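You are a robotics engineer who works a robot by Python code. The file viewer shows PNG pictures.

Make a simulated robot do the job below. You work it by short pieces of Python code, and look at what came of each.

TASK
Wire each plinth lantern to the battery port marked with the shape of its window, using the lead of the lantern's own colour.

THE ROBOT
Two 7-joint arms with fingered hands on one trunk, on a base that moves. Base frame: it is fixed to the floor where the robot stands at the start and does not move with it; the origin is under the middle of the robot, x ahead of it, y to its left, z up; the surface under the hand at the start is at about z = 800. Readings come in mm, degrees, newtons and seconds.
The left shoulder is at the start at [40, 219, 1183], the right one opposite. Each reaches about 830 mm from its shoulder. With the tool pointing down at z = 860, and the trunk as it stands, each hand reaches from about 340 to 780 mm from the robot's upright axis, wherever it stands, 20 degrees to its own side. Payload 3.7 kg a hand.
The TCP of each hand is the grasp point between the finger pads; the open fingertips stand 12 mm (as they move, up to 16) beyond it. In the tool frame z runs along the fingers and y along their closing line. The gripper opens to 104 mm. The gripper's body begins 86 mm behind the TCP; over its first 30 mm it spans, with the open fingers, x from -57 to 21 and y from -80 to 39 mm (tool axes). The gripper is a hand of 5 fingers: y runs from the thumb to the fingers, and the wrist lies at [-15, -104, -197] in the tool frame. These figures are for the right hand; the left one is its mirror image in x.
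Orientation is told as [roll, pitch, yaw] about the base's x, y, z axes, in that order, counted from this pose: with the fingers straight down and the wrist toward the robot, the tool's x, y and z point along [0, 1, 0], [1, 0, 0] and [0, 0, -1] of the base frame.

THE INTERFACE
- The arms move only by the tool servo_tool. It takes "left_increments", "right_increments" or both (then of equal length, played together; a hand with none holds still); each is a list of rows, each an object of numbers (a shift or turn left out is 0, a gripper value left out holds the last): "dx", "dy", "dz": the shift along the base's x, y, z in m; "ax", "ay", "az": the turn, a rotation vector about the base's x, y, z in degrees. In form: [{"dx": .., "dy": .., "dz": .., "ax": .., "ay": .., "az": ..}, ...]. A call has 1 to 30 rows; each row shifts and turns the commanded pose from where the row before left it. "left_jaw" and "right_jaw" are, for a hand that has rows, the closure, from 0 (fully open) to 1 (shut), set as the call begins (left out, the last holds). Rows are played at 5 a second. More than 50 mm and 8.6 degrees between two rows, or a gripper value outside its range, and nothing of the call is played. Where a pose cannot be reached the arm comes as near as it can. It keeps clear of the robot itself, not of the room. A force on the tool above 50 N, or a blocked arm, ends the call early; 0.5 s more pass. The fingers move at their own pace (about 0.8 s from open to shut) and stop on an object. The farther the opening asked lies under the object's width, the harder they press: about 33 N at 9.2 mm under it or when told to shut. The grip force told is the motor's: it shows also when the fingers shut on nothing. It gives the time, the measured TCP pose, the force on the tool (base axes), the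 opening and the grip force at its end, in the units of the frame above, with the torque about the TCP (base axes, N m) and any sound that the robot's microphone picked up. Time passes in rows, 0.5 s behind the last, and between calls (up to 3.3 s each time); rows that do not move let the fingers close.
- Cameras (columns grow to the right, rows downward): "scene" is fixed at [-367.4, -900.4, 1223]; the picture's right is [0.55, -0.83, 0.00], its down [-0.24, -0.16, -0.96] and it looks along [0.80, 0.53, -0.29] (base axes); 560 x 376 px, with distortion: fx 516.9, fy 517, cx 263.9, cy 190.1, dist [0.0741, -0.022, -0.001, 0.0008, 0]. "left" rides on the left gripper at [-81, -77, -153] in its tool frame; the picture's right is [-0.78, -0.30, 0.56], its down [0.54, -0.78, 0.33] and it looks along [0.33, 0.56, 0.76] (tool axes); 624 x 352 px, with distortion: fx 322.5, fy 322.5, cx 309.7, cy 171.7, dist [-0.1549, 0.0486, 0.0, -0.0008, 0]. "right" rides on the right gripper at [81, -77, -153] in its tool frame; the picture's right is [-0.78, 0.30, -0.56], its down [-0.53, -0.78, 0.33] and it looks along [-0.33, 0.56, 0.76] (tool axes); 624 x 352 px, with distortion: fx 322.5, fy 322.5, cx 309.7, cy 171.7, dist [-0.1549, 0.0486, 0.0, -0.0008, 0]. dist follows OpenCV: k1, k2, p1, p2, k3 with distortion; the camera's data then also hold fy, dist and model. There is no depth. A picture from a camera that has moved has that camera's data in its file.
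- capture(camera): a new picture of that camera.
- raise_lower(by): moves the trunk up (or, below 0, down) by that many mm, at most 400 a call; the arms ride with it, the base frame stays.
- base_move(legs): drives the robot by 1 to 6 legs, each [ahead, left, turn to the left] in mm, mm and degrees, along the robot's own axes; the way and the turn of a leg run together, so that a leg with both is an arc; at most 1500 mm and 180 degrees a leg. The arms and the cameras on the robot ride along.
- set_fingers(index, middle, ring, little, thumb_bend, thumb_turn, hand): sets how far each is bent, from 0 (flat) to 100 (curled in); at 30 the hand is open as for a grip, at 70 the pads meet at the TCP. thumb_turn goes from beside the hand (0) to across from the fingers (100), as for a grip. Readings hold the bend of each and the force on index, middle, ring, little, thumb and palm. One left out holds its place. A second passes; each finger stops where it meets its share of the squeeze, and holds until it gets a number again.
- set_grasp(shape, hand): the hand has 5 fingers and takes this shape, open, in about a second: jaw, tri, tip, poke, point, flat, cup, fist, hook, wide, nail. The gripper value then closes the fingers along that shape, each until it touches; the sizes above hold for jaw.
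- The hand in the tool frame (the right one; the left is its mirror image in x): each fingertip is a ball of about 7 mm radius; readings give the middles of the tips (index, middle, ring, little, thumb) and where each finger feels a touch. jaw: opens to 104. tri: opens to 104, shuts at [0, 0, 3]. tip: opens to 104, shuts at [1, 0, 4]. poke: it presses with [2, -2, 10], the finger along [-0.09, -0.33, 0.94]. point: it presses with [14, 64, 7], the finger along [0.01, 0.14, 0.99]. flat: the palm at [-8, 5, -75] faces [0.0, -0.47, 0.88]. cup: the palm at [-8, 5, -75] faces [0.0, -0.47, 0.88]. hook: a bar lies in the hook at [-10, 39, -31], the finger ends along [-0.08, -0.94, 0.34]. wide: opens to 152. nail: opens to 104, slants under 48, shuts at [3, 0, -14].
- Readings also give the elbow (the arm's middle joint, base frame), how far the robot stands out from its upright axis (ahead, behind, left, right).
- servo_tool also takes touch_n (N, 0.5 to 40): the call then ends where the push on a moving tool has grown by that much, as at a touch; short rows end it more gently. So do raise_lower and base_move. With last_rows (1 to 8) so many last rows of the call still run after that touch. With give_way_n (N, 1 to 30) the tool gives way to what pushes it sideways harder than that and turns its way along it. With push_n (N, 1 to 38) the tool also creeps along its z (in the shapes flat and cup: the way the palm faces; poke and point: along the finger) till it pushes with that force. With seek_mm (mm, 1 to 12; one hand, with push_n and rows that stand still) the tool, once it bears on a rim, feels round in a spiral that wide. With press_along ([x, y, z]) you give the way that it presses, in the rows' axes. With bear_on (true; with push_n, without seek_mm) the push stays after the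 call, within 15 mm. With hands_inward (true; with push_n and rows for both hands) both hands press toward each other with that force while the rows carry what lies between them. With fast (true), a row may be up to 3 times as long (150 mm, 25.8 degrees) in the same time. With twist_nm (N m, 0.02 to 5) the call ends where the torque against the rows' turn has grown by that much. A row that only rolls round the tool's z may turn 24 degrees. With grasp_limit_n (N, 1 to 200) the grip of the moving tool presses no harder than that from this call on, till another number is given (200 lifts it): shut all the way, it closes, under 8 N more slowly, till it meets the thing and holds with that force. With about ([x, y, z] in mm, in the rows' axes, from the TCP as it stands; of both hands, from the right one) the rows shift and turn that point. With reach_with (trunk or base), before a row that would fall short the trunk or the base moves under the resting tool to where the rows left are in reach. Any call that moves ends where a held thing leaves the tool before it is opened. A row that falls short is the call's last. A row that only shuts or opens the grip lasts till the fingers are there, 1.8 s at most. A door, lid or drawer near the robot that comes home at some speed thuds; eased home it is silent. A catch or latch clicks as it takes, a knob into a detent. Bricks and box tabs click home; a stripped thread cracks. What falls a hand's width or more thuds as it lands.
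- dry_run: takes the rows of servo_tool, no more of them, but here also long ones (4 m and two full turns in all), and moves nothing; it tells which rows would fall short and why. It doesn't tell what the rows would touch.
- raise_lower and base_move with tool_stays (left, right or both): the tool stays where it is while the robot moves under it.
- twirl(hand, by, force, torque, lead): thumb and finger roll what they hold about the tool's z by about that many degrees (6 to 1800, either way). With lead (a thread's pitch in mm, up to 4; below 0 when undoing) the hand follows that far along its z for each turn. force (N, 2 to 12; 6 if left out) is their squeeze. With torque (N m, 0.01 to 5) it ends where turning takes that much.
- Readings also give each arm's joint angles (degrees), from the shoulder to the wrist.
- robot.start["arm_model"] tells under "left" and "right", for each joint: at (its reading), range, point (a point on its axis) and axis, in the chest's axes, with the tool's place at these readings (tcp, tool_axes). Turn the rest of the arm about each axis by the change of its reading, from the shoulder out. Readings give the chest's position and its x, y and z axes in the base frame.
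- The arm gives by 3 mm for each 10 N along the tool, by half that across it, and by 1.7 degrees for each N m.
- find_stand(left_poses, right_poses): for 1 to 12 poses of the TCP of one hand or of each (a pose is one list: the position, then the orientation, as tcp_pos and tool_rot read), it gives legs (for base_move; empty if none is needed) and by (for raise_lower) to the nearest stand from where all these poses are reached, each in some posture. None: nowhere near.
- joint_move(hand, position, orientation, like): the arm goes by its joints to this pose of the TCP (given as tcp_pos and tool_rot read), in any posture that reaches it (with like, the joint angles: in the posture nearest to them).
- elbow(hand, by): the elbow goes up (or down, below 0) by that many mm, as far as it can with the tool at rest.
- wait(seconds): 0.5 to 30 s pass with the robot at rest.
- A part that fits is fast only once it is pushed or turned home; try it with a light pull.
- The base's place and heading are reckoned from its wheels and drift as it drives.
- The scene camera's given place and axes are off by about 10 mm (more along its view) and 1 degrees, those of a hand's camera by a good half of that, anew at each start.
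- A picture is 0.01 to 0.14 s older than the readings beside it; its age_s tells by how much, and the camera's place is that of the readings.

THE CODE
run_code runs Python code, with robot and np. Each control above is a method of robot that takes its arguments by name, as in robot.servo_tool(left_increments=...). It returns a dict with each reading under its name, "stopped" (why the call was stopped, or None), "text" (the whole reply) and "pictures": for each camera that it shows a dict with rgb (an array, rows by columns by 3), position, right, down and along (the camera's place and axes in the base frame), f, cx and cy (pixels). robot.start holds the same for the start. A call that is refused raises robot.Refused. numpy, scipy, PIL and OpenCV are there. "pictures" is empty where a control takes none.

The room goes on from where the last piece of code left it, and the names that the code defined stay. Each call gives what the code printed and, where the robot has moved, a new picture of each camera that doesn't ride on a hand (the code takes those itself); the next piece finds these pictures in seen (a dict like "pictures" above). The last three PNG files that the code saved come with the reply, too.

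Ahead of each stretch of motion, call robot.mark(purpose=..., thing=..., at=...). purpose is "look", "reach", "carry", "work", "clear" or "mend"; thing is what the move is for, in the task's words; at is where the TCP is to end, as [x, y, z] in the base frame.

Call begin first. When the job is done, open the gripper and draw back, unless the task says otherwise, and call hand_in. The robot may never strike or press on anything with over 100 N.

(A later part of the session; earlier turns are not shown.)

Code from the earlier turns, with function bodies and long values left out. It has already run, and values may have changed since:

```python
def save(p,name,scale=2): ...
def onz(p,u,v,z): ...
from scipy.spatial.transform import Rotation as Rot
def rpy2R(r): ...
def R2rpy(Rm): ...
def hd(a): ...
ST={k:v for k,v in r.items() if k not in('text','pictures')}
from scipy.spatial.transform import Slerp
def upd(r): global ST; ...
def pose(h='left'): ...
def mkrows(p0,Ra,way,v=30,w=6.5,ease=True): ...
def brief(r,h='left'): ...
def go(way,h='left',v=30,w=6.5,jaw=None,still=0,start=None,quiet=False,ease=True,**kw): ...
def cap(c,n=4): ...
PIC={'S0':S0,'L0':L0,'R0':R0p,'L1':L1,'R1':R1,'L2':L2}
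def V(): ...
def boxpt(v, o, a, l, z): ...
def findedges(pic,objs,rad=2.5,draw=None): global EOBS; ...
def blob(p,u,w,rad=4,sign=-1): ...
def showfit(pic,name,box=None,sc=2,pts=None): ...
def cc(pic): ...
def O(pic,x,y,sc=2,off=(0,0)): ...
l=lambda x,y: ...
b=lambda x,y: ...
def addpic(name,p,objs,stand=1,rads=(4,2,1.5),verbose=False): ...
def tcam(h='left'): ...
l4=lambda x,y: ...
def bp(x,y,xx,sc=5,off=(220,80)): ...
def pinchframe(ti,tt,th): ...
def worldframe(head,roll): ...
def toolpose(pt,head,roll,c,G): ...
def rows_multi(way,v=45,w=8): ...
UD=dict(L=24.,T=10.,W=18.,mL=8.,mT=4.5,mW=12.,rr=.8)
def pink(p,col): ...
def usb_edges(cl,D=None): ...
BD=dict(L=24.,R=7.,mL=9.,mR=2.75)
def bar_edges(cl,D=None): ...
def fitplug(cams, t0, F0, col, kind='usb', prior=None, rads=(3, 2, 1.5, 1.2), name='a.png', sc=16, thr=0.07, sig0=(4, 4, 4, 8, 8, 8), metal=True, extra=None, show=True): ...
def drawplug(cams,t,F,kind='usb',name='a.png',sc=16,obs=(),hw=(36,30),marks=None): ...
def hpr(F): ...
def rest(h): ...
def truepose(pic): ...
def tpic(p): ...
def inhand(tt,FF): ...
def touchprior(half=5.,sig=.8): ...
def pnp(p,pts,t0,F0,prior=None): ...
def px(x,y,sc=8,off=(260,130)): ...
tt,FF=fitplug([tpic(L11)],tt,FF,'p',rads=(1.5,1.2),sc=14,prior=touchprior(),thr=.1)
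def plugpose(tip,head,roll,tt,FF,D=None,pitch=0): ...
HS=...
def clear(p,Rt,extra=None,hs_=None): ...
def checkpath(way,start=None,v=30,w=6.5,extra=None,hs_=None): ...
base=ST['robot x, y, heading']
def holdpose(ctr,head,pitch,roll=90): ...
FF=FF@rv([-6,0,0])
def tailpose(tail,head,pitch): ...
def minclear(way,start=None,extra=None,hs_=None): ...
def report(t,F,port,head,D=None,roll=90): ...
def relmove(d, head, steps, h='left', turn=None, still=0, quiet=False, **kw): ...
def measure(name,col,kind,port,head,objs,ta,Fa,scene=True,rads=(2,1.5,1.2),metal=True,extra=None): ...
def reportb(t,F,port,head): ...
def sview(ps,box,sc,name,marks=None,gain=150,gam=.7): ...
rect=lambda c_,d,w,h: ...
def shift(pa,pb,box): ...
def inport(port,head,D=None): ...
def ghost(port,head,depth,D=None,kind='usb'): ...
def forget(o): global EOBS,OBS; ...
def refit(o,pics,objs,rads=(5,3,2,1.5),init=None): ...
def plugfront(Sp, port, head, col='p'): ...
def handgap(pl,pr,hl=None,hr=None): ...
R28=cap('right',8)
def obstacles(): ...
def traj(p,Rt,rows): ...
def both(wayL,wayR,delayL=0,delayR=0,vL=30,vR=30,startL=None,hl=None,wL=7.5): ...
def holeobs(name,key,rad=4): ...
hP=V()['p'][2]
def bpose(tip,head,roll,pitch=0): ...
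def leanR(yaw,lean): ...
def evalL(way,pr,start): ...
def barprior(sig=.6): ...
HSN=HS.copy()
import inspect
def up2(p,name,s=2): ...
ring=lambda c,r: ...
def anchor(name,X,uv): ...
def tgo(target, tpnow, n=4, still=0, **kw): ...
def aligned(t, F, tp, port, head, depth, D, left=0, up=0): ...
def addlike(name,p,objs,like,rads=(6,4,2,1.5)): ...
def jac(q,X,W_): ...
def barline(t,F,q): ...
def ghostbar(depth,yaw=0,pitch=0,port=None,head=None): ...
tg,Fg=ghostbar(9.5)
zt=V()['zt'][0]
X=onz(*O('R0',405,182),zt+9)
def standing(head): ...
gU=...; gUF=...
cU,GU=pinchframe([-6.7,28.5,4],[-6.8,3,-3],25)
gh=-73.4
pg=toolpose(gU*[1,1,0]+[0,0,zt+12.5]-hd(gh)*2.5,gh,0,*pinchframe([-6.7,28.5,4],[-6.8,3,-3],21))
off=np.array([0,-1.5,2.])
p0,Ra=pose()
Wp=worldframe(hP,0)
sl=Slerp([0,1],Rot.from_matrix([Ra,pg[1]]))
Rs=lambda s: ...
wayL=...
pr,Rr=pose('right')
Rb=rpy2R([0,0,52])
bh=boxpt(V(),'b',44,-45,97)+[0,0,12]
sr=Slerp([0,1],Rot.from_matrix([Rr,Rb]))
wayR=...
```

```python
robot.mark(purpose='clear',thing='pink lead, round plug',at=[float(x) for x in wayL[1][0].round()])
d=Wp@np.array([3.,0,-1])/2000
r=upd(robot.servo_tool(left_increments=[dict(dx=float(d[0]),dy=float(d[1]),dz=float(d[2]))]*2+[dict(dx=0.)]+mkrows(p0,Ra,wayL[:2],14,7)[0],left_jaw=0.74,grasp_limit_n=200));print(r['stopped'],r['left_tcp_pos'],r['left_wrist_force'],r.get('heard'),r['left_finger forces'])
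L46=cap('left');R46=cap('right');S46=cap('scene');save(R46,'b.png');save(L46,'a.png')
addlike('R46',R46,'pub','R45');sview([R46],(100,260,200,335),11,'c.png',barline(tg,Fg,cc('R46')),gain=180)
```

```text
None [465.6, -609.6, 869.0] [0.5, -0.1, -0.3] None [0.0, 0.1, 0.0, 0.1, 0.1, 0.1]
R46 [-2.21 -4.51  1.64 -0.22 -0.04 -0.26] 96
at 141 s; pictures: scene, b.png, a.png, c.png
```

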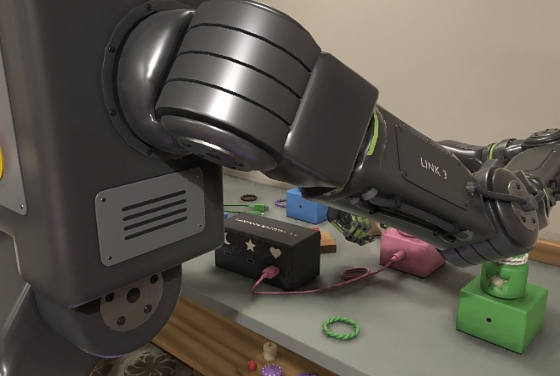

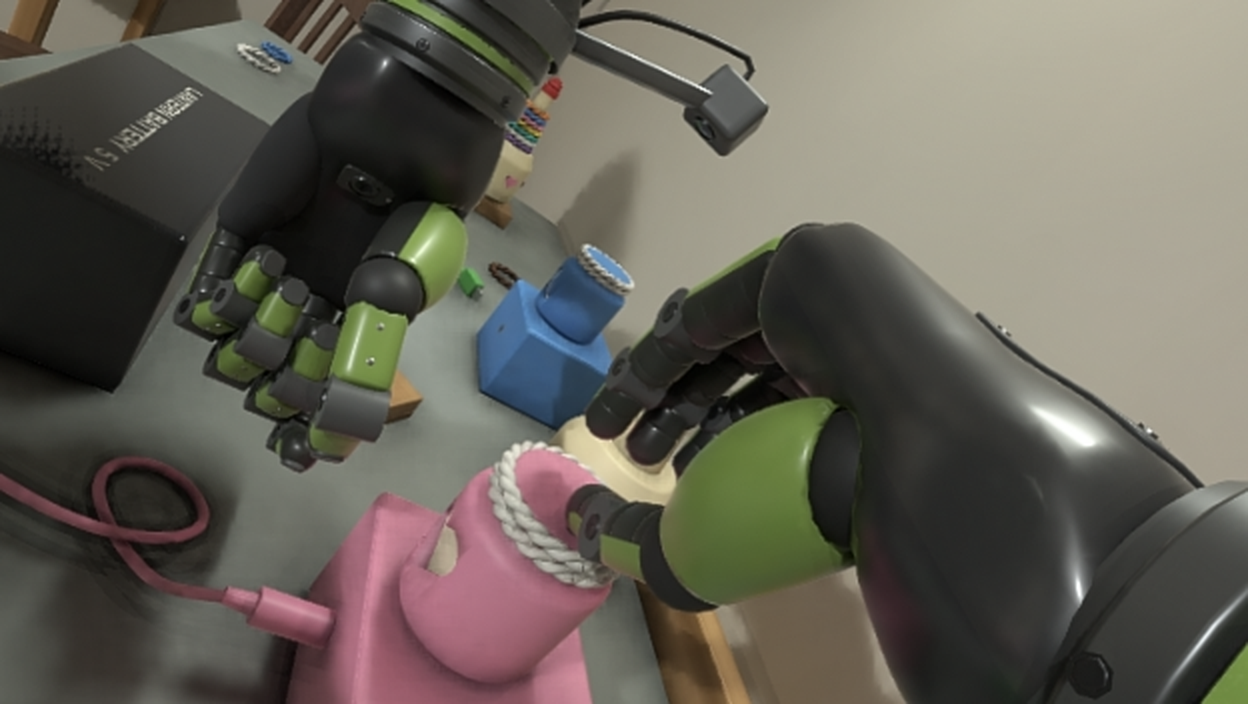

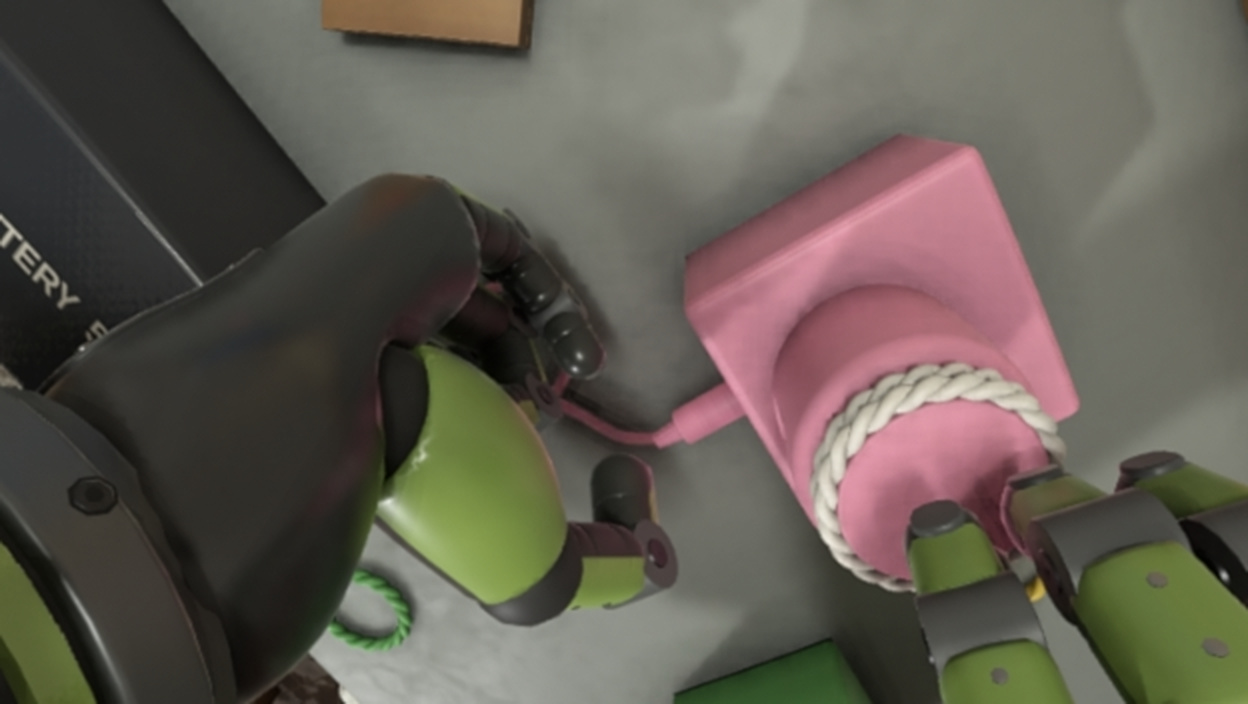

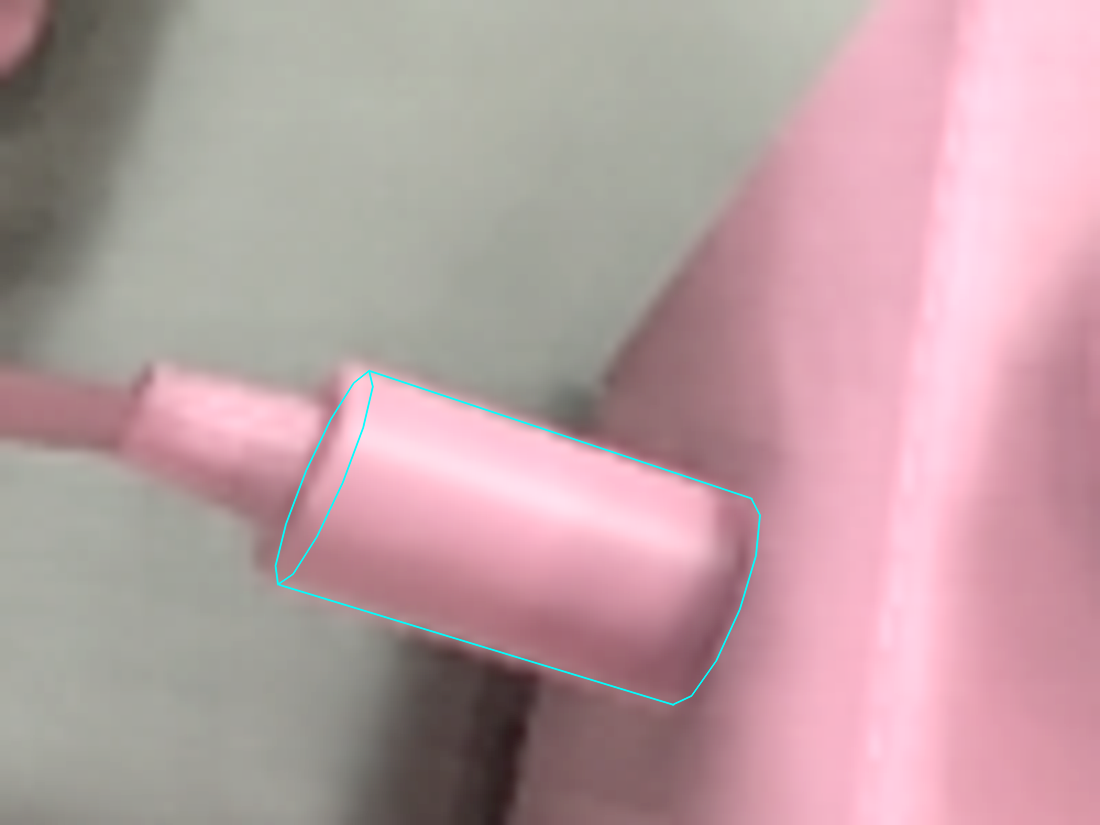

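```python
pr,Rr=pose('right')
wayR=[(pr+[0,-4,26],Rr),(np.array([490,-620,985.]),sr(.3).as_matrix()),(np.array([400,-510,955.]),sr(.85).as_matrix()),(bh+[0,0,6],Rb)]
rl,rr=both(wayL[2:],wayR,0,4,vL=32,vR=25,hl=HSN)
robot.mark(purpose='reach',thing='green lead, flat plug',at=[float(x) for x in (pg[0]+off).round()])
r=upd(robot.servo_tool(left_increments=rl,right_increments=rr,right_jaw=.75));print(r['stopped'],r['right_tcp_pos'],r['right_tool_rot'])
if r['stopped'] is None:
    r=upd(robot.set_fingers(hand='left',index=50,middle=95,ring=96,little=97,thumb_bend=77,thumb_turn=98.5));brief(r);print(r['left_bend'])
L47=cap('left');R47=cap('right');save(L47,'a.png');save(R47,'b.png')
```

```text
17 rows; hand gap [50, 51, 61, 77, 100, 122, 128, 134, 146, 158, 158, 158, 158, 161, 165, 169, 171]
clearance {'b': (np.float64(24.9), 16, 0.0), 'p': (np.float64(27.5), 1, 0.0), 'pjar': (np.float64(29.5), 5, 0.0)} wrist 432 528
clearance {'pjar': (np.float64(7.7), 4, 0.0), 'b': (np.float64(19.0), 0, 0.97)} wrist 416 747
every row is in reach
None [369.8, -469.1, 902.4] [0.2, 0.3, 52.0]
t 147.5 stopped: None
   tcp_pos [630.4, -226.4, 863.3]
   tool_rot [-20.6, -14.3, 21.4]
   wrist_force [-0.2, 0.1, 0.5]
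   moment [-0.03, 0.02, 0.02]
   opening 2.3
   grasp_force 0.0
   finger forces [0.1, 0.0, 0.0, 0.0, 0.0, 0.0]
   fingertips [[-6.6, 23.3, -0.7], [9.4, -9.8, -49.2], [25.1, -13.1, -55.6], [34.2, -12.2, -63.3], [-4.9, 6.1, -4.6]]
   joint angles [65.6, 53.6, -85.3, 82.3, 22.2, -40.6, 98.5]
   elbow [235.2, -38.6, 1099.8]
   left_mean force [0.0, 0.03, -0.03]
   right_mean force [0.23, 0.02, -0.19]
[62.0, 95.0, 96.0, 97.0, 78.0, 100.0]
at 147 s; pictures: scene, a.png, b.png
```

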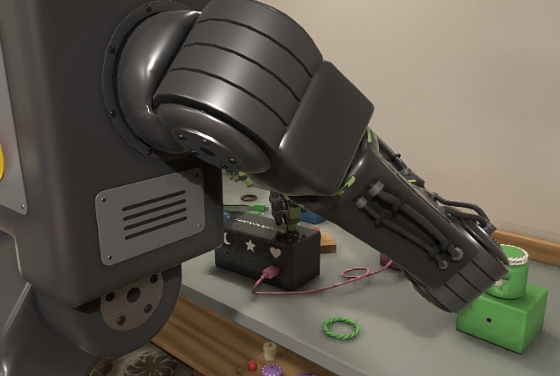

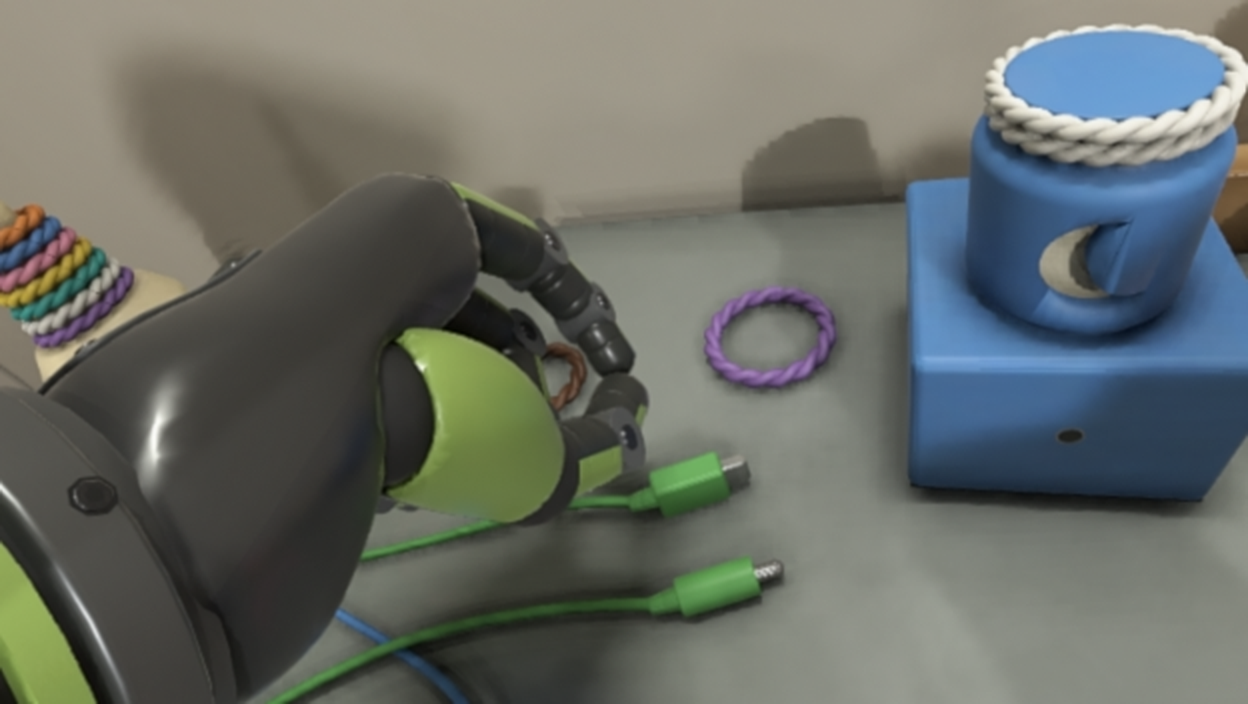

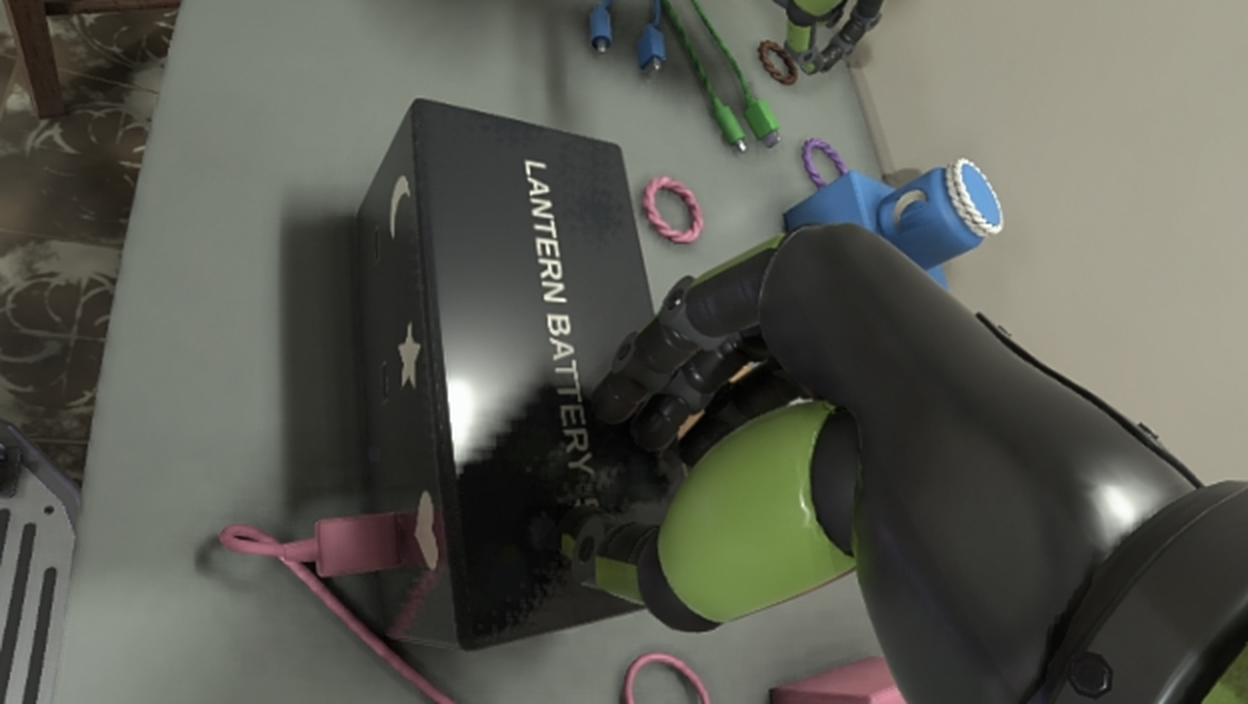

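```python
r=upd(robot.set_fingers(hand='left',index=50,thumb_turn=98.5));print(r['left_bend'],r['left_fingertips'],r['left_finger forces'],r['left_shape'],r['right_elbow'])
L48=cap('left');save(L48,'a.png')
addlike('L48',L48,'u','L39',rads=(10,6,4,2,1.5));print(truepose('L48')[0]-pose()[0])
```

```text
[50.0, 95.0, 96.0, 97.0, 77.0, 100.0] [[-5.9, 33.1, 3.7], [9.8, -11.6, -48.5], [25.1, -13.1, -55.6], [34.2, -12.2, -63.3], [-4.1, 4.8, -2.4]] [0.0, 0.0, 0.1, 0.0, 0.0, 0.0] fingers [166.2, -787.2, 991.9]
L48 [ 1.42 -0.12 -0.67  0.24 -0.1  -0.3 ] 47
[ 2.7 -0.5 -2.7]
at 148 s; pictures: scene, a.png
```

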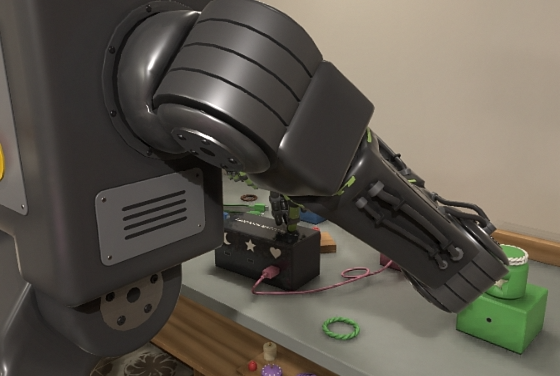

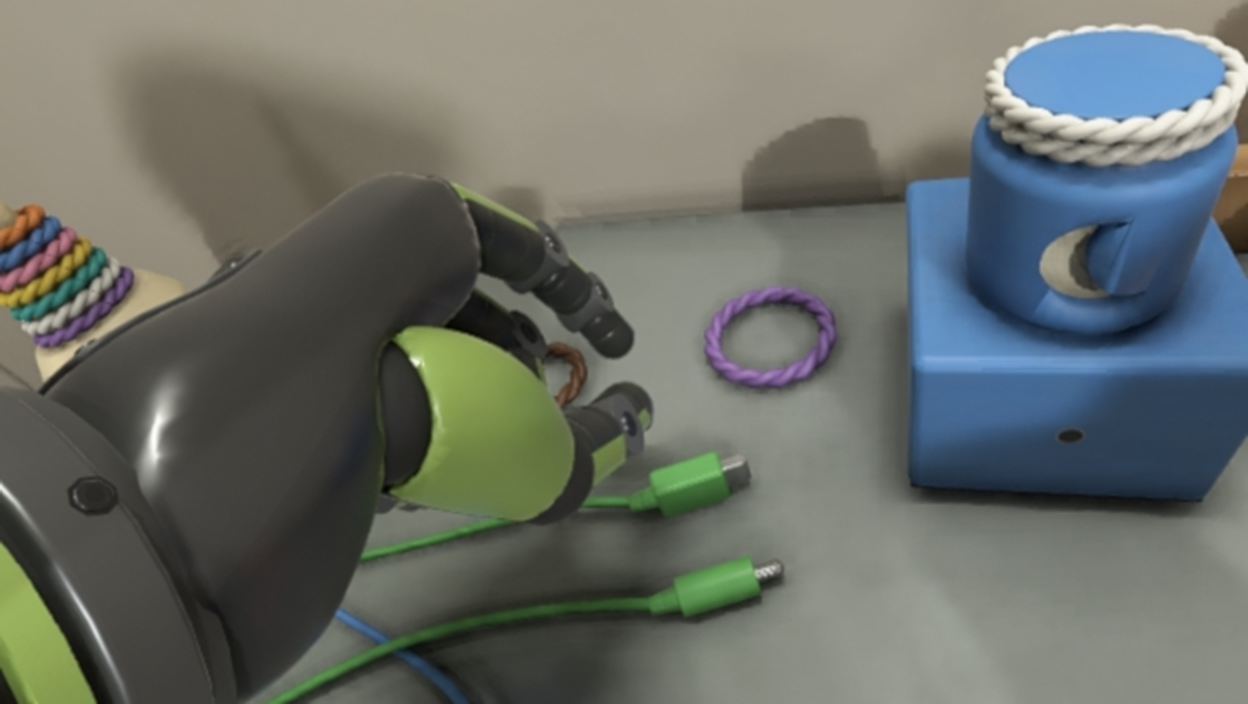

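```python
for nm in ['L3','L4','L8','L10']:
    s=globals()[nm].get('st')
    if s: print(nm,s['time'],s['left_tcp_pos'],s['left_bend'],s['left_fingertips'][0],s['left_fingertips'][4],s['left_finger forces'],s.get('left_touch'))
gU,gUF=fitplug([cc('L48'),cc('R0'),cc('L4'),cc('R33')],gU,gUF,'g','usb',prior=rest(9),rads=(3,2,1.5));print(gU,gUF[:,0],np.degrees(np.arctan2(gUF[1,0],gUF[0,0])))
g1,g1F=fitplug([cc('L48')],gU,gUF,'g','usb',prior=rest(8.6),rads=(3,2,1.5),name='b.png');print(g1,g1F[:,0],np.degrees(np.arctan2(g1F[1,0],g1F[0,0])))
```

```text
L3 7.3 [365.1, -223.0, 960.3] [31.0, 92.0, 92.0, 93.0, 33.0, 97.0] [0.1, 58.1, 3.4] [-0.4, -60.3, 1.5] [0.0, 0.1, 0.1, 0.0, 0.0, 0.1] None
L4 9.5 [343.3, -244.6, 852.0] [60.0, 93.0, 95.0, 96.0, 61.0, 100.0] [-1.0, 20.9, 3.8] [-0.2, -21.4, 3.6] [0.0, 0.1, 0.0, 0.0, 0.1, 0.0] None
L8 14.9 [329.7, -238.8, 808.5] [55.0, 93.0, 95.0, 96.0, 73.0, 100.0] [-7.8, 24.3, 6.7] [-0.7, 4.8, -1.0] [8.3, 0.1, 0.0, 0.1, 10.3, 0.1] [[-6.7, 20.8, 2.1], None, None, None, [-1.1, 8.9, 1.8]]
L10 17.0 [329.1, -240.8, 839.5] [57.0, 93.0, 95.0, 96.0, 75.0, 94.0] [-6.3, 21.3, 6.1] [-17.4, 2.6, -2.9] [3.8, 0.0, 0.0, 0.1, 3.6, 0.1] [[-10.2, 18.7, 1.0], None, None, None, [-13.1, 6.4, -0.4]]
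fit [ 1.4 -0.4  0.3 -0.3 -0.8 -0.7] sd [0.08 0.12 0.16 0.42 0.4  0.48] n 182 cost 65.2
[ 648.3 -233.9  805.1] [ 0.3 -1.   0. ] -74.2191573029128
fit [ 0.2 -0.4  0.6 -0.2  0.3  0.5] sd [0.08 0.25 0.39 0.45 0.43 0.52] n 80 cost 21.6
[ 647.9 -234.2  805.6] [ 0.3 -1.   0. ] -73.71741271768549
at 148 s; pictures: a.png, b.png
```

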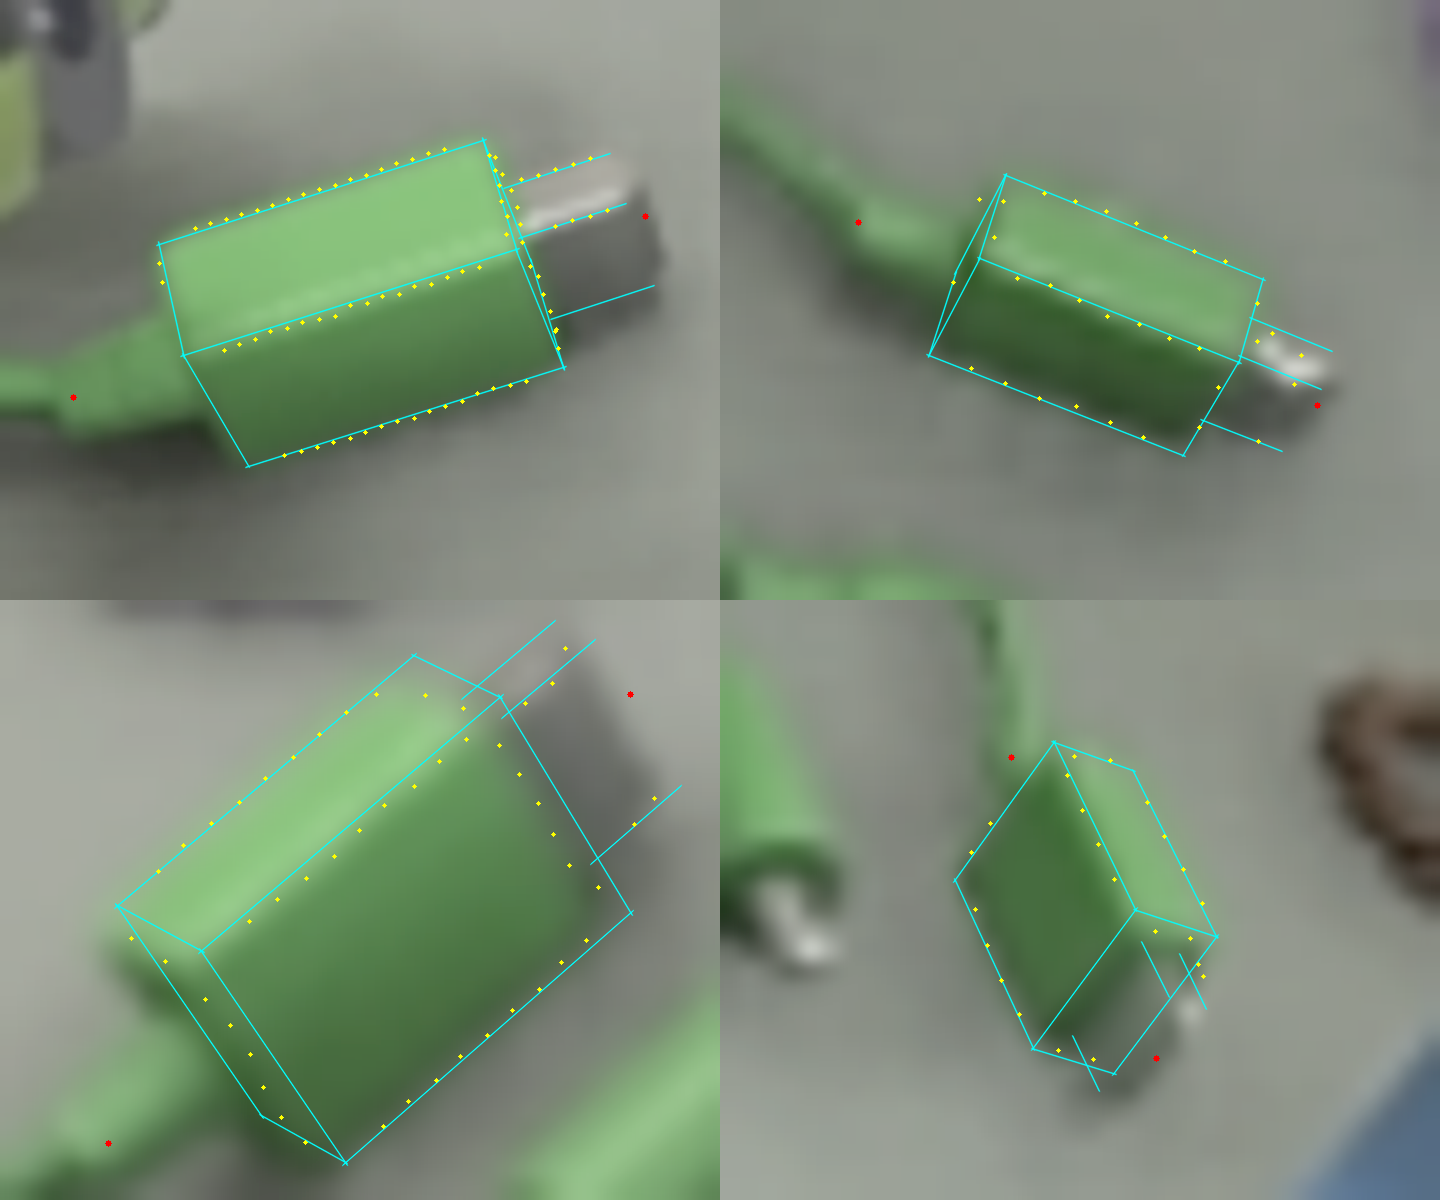

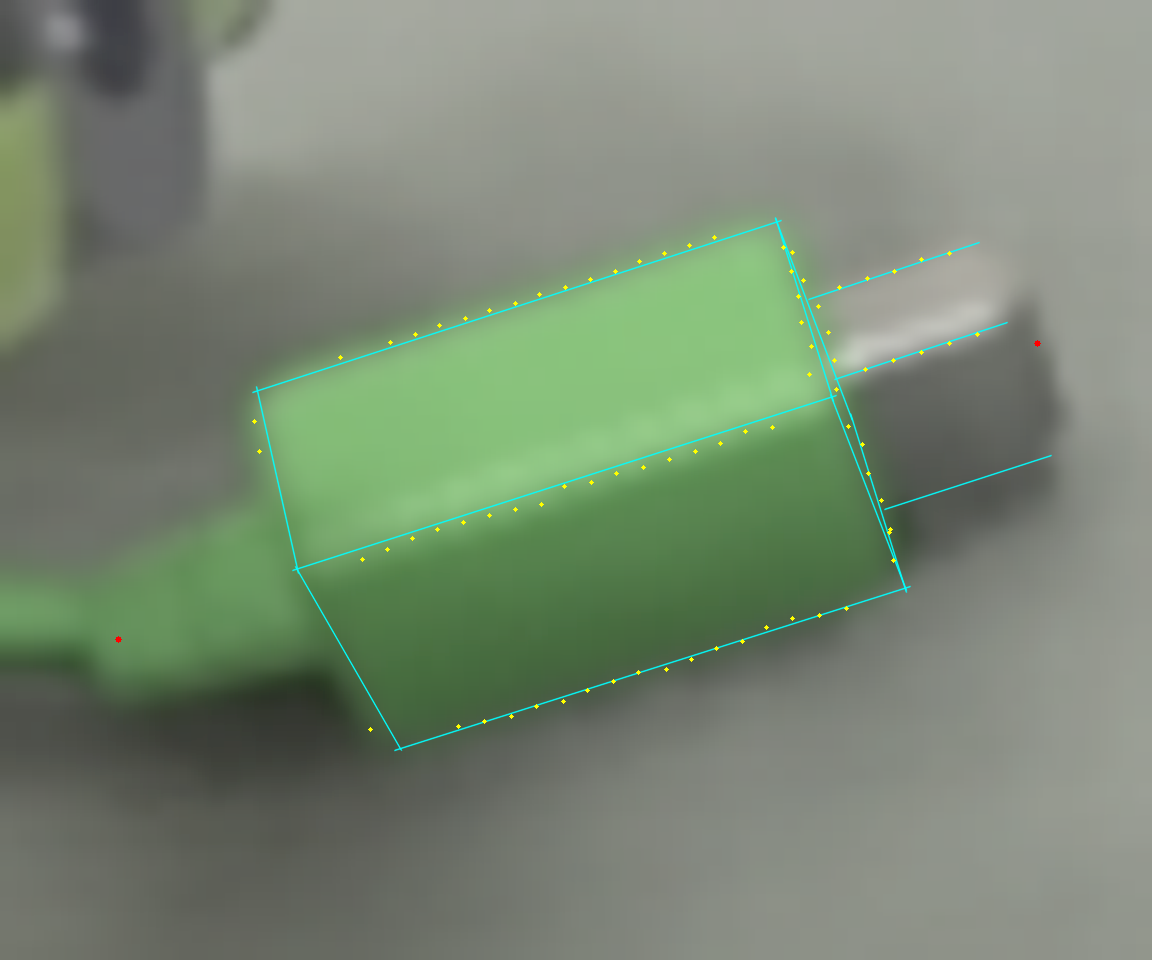

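```python
gU=np.array([648.0,-234.1,zt+9]);gh=-73.8;gUF=standing(gh)
def straddle(c,head,th=21,back=3.0,ythumb=-14.,zthumb=12.3):
    c_,G_=pinchframe([-6.7,28.5,4],[-6.8,3,-3],th);Rt=worldframe(head,0)@G_.T;W_=worldframe(head,0)
    th_=np.array(ST['left_fingertips'][4]);ix=np.array(ST['left_fingertips'][0])
    th_=np.array([-6.8,th_[1],th_[2]])
    p=c*[1,1,0]+[0,0,zt]+W_@[-back,ythumb,zthumb]-Rt@th_
    print('tips rel plug foot',[W_.T@(p+Rt@np.array(ST['left_fingertips'][i])-c*[1,1,0]-[0,0,zt]) for i in(0,4,1,2,3)]);return p,Rt
def tway(pts,tpnow):
    # true-frame poses -> reading-frame way
    p0,R0_=pose();return [(p0+(p-tpnow[0]),Rm@tpnow[1].T@R0_) for p,Rm in pts]
pg=straddle(gU,gh);tp=truepose('L48')
r=go(tway([(pg[0]+[0,0,16],pg[1])],tp),v=14,quiet=True);print(r['stopped'],r['left_tcp_pos'])
L49=cap('left');addlike('L49',L49,'u','L48');tp=truepose('L49');print(tp[0]-pg[0],tp[0]-pose()[0])
g1,g1F=fitplug([cc('L49')],gU,gUF,'g','usb',prior=rest(8.8),rads=(3,2,1.5),name='b.png');print(g1,np.degrees(np.arctan2(g1F[1,0],g1F[0,0])))
print([gUF.T@(tp[0]+tp[1]@np.array(ST['left_fingertips'][i])-g1*[1,1,0]-[0,0,zt]) for i in(0,4)]);save(L49,'a.png')
```

```text
tips rel plug foot [array([-4.3, 14.9, 13.5]), array([ -5.5, -14. ,  11.4]), array([-32.6, -42. ,  44.1]), array([-49.2, -45.2,  44.9]), array([-60.4, -46.4,  48.9])]
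None [623.8, -231.5, 821.3]
L49 [ 0.78  0.05  0.49  0.21 -0.18 -0.48] 36
[-1.7  0.5 16.8] [ 3.   0.7 -1.3]
fit [-0.   0.6 -0.1  2.4 -0.2 -0.5] sd [0.08 0.35 0.38 0.54 0.43 0.63] n 69 cost 14.4
[ 648.6 -233.9  805.5] -74.32649450326748
[array([-5.2, 12.7, 30.4]), array([ -6.5, -16.1,  28.2])]
at 150 s; pictures: scene, b.png, a.png
```

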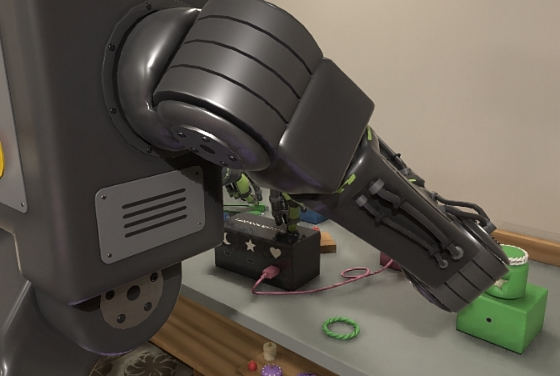

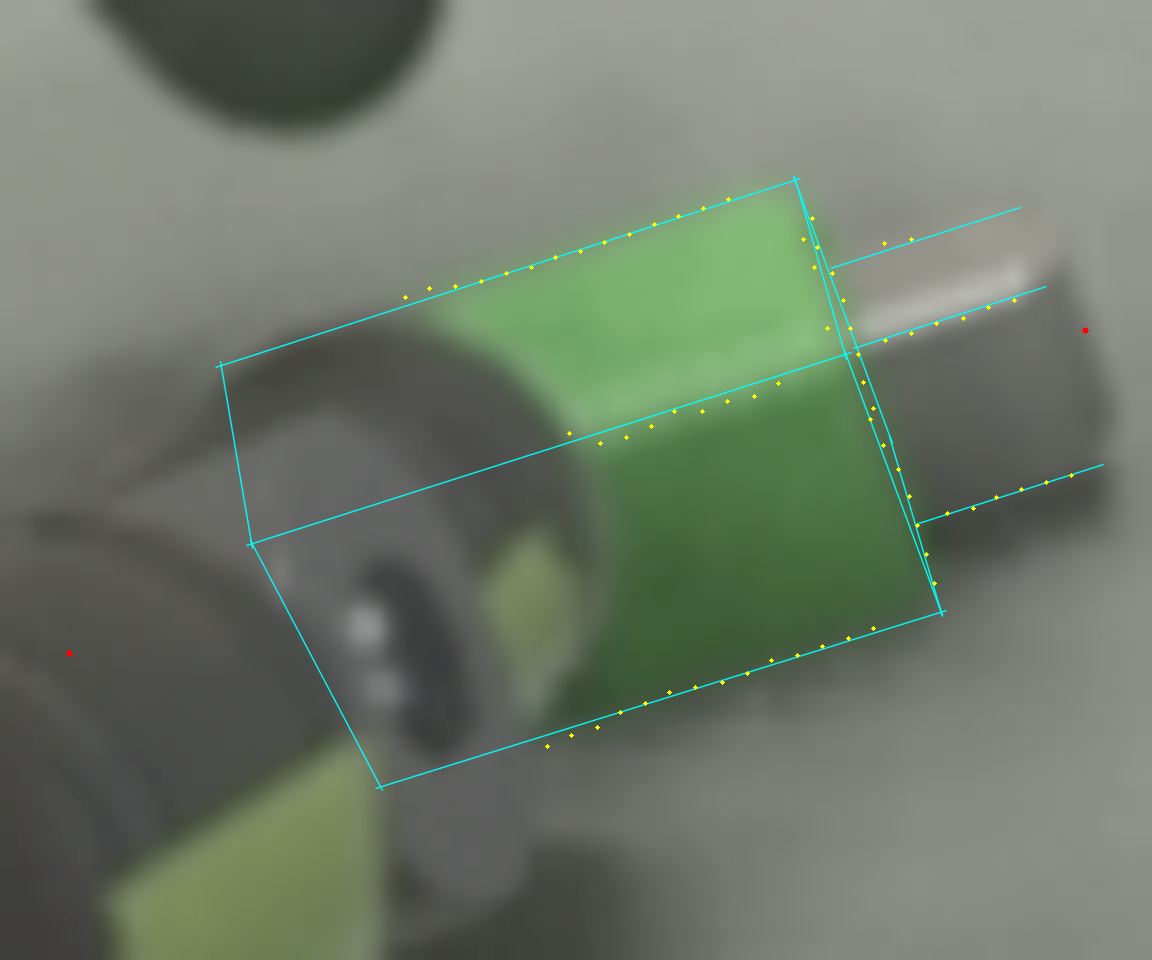

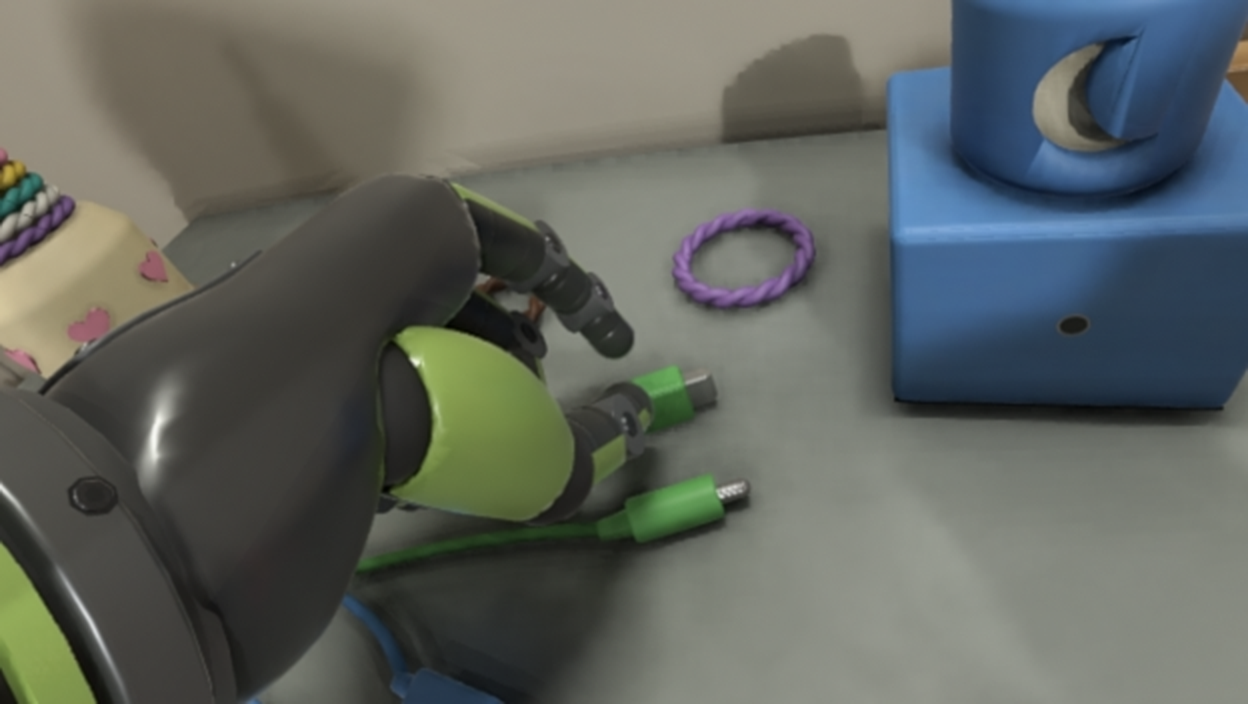

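```python
r=relmove([(1.3,2.2,-3),(0,0,-12.8)],gh,[1,4],touch_n=2.5,quiet=True);print(r['stopped'],r['left_tcp_pos'],r['left_finger forces'],r['left_wrist_force'])
L50=cap('left');addlike('L50',L50,'u','L49');tp=truepose('L50');print(tp[0]-pg[0],tp[0]-pose()[0])
g1,g1F=fitplug([cc('L50')],g1,g1F,'g','usb',prior=rest(8.8),rads=(3,2,1.5),name='b.png');print(g1,np.degrees(np.arctan2(g1F[1,0],g1F[0,0])))
print([gUF.T@(tp[0]+tp[1]@np.array(ST['left_fingertips'][i])-g1*[1,1,0]-[0,0,zt]) for i in(0,4)]);save(L50,'a.png')
```

```text
None [626.1, -231.4, 805.1] [0.0, 0.0, 0.1, 0.0, 0.1, 0.1] [-0.2, 0.6, -0.2]
L50 [ 0.02 -0.25 -0.1   0.15 -0.01 -0.51] 36
[0.2 0.3 1.7] [ 2.5  0.4 -0.2]
fit [-0.1  2.1 -0.   1.1 -0.   0.6] sd [0.07 0.36 0.39 0.49 0.39 0.61] n 73 cost 17.4
[ 650.6 -233.2  805.5] -73.69493605508977
[array([-4.3, 12.4, 15.2]), array([ -5.6, -16.5,  13.1])]
at 151 s; pictures: scene, b.png, a.png
```

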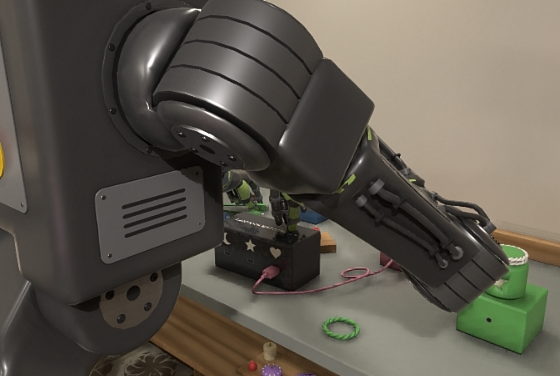

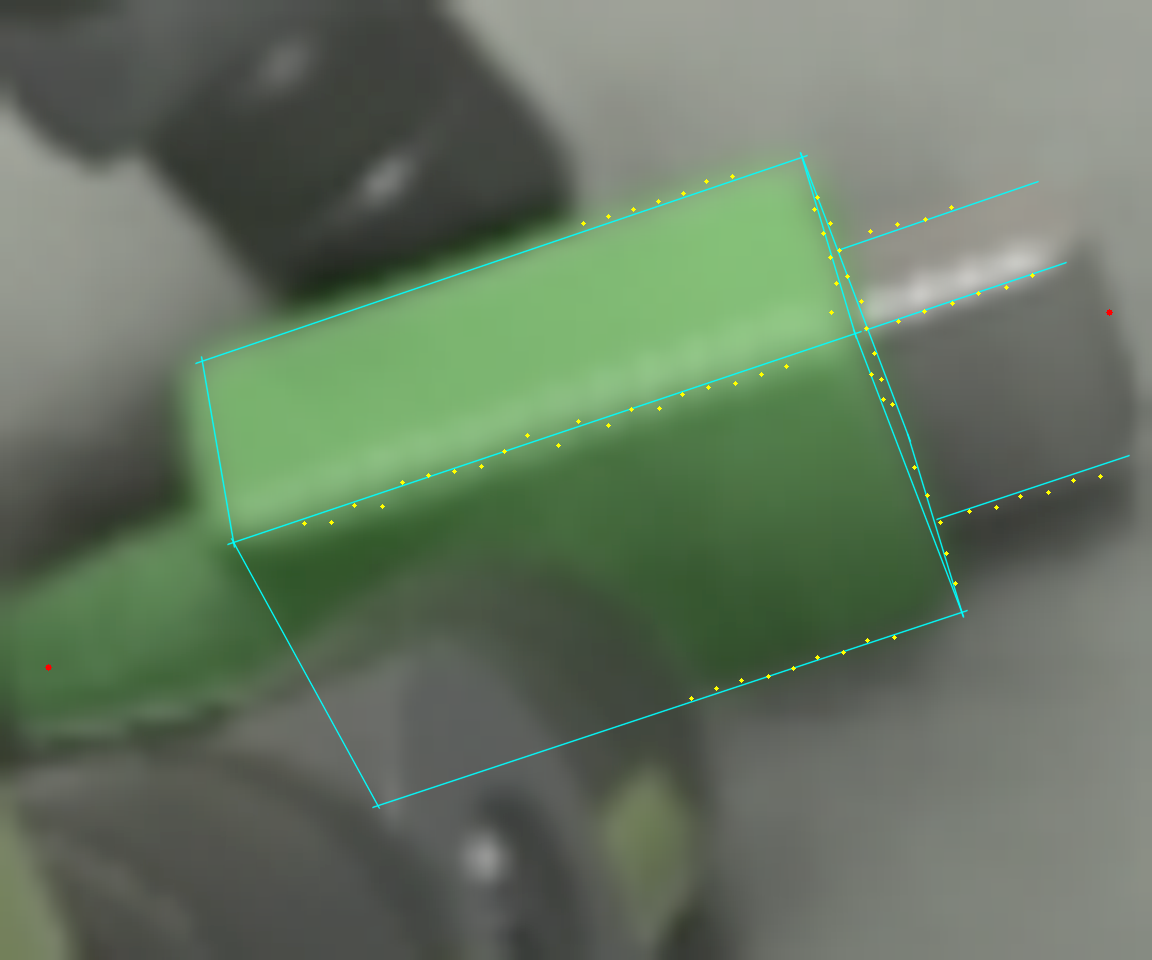

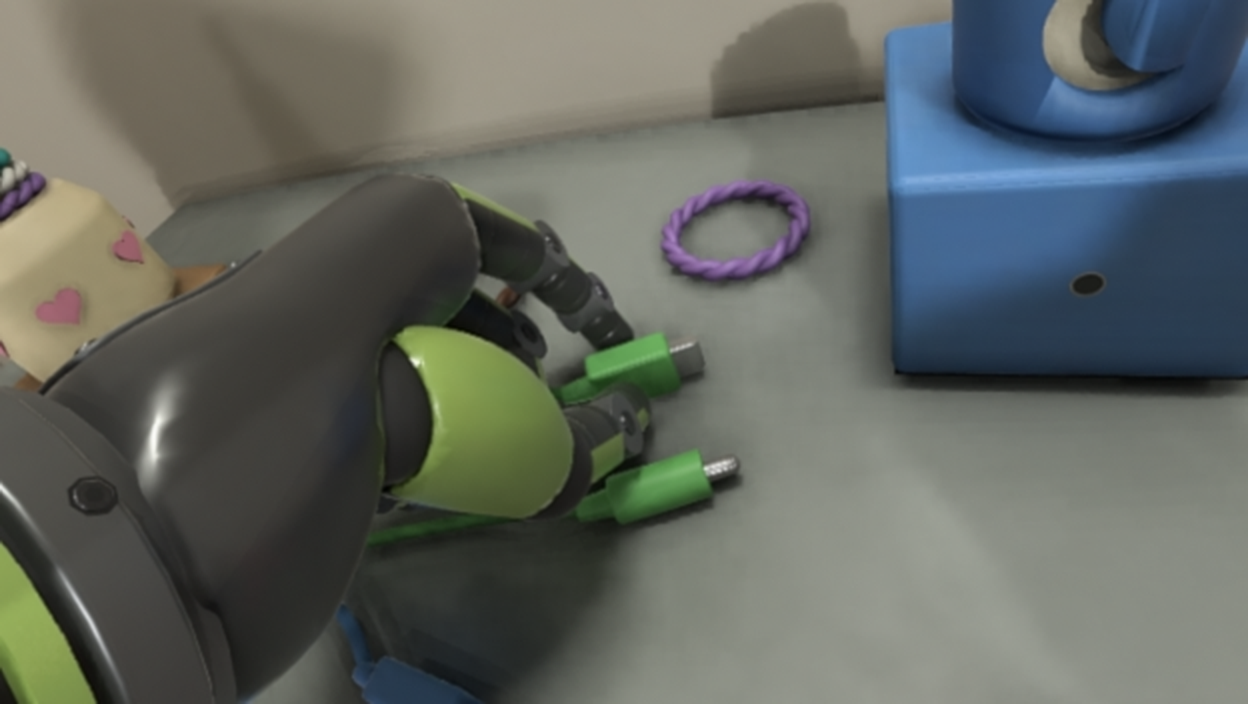

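```python
r=upd(robot.set_fingers(hand='left',index=66,thumb_turn=97.8));print(r['left_bend'],r['left_fingertips'],r['left_finger forces'],r.get('left_touch'),r['left_wrist_force'],r['left_tcp_pos'])
L51=cap('left');save(L51,'a.png')
tU,FU=fitplug([tpic(L51)],tt,FF,'g','usb',rads=(6,4,3,2,1.5),prior=touchprior(),name='b.png');inhand(tU,FU)
```

```text
[54.0, 95.0, 96.0, 97.0, 75.0, 100.0] [[-8.6, 22.7, 6.8], [9.8, -11.6, -48.5], [25.1, -13.1, -55.6], [34.2, -12.2, -63.3], [-4.5, 4.9, -2.6]] [6.2, 0.0, 0.0, 0.1, 5.8, 0.0] [[-8.9, 20.6, 0.8], None, None, None, [-5.9, 9.6, -1.4]] [1.1, -0.2, 1.3] [625.8, -231.6, 805.3]
fit [-0.7  1.  -0.4 13.1  4.6 -2.4] sd [0.11 0.57 0.43 0.56 0.5  0.64] n 75 cost 20.2
centre [-9.7 13.6  3.8] axis [-0.922 -0.177  0.345] n [-0.092  0.964  0.248]
tips in plug frame [array([-1.6,  9.4, -1.4]), array([ -5.5, -10.5,   2.1])]
touch in plug frame [array([-3.1,  5.9,  3.8]), array([-4.6, -5.5,  2.5])]
at 152 s; pictures: scene, a.png, b.png
```

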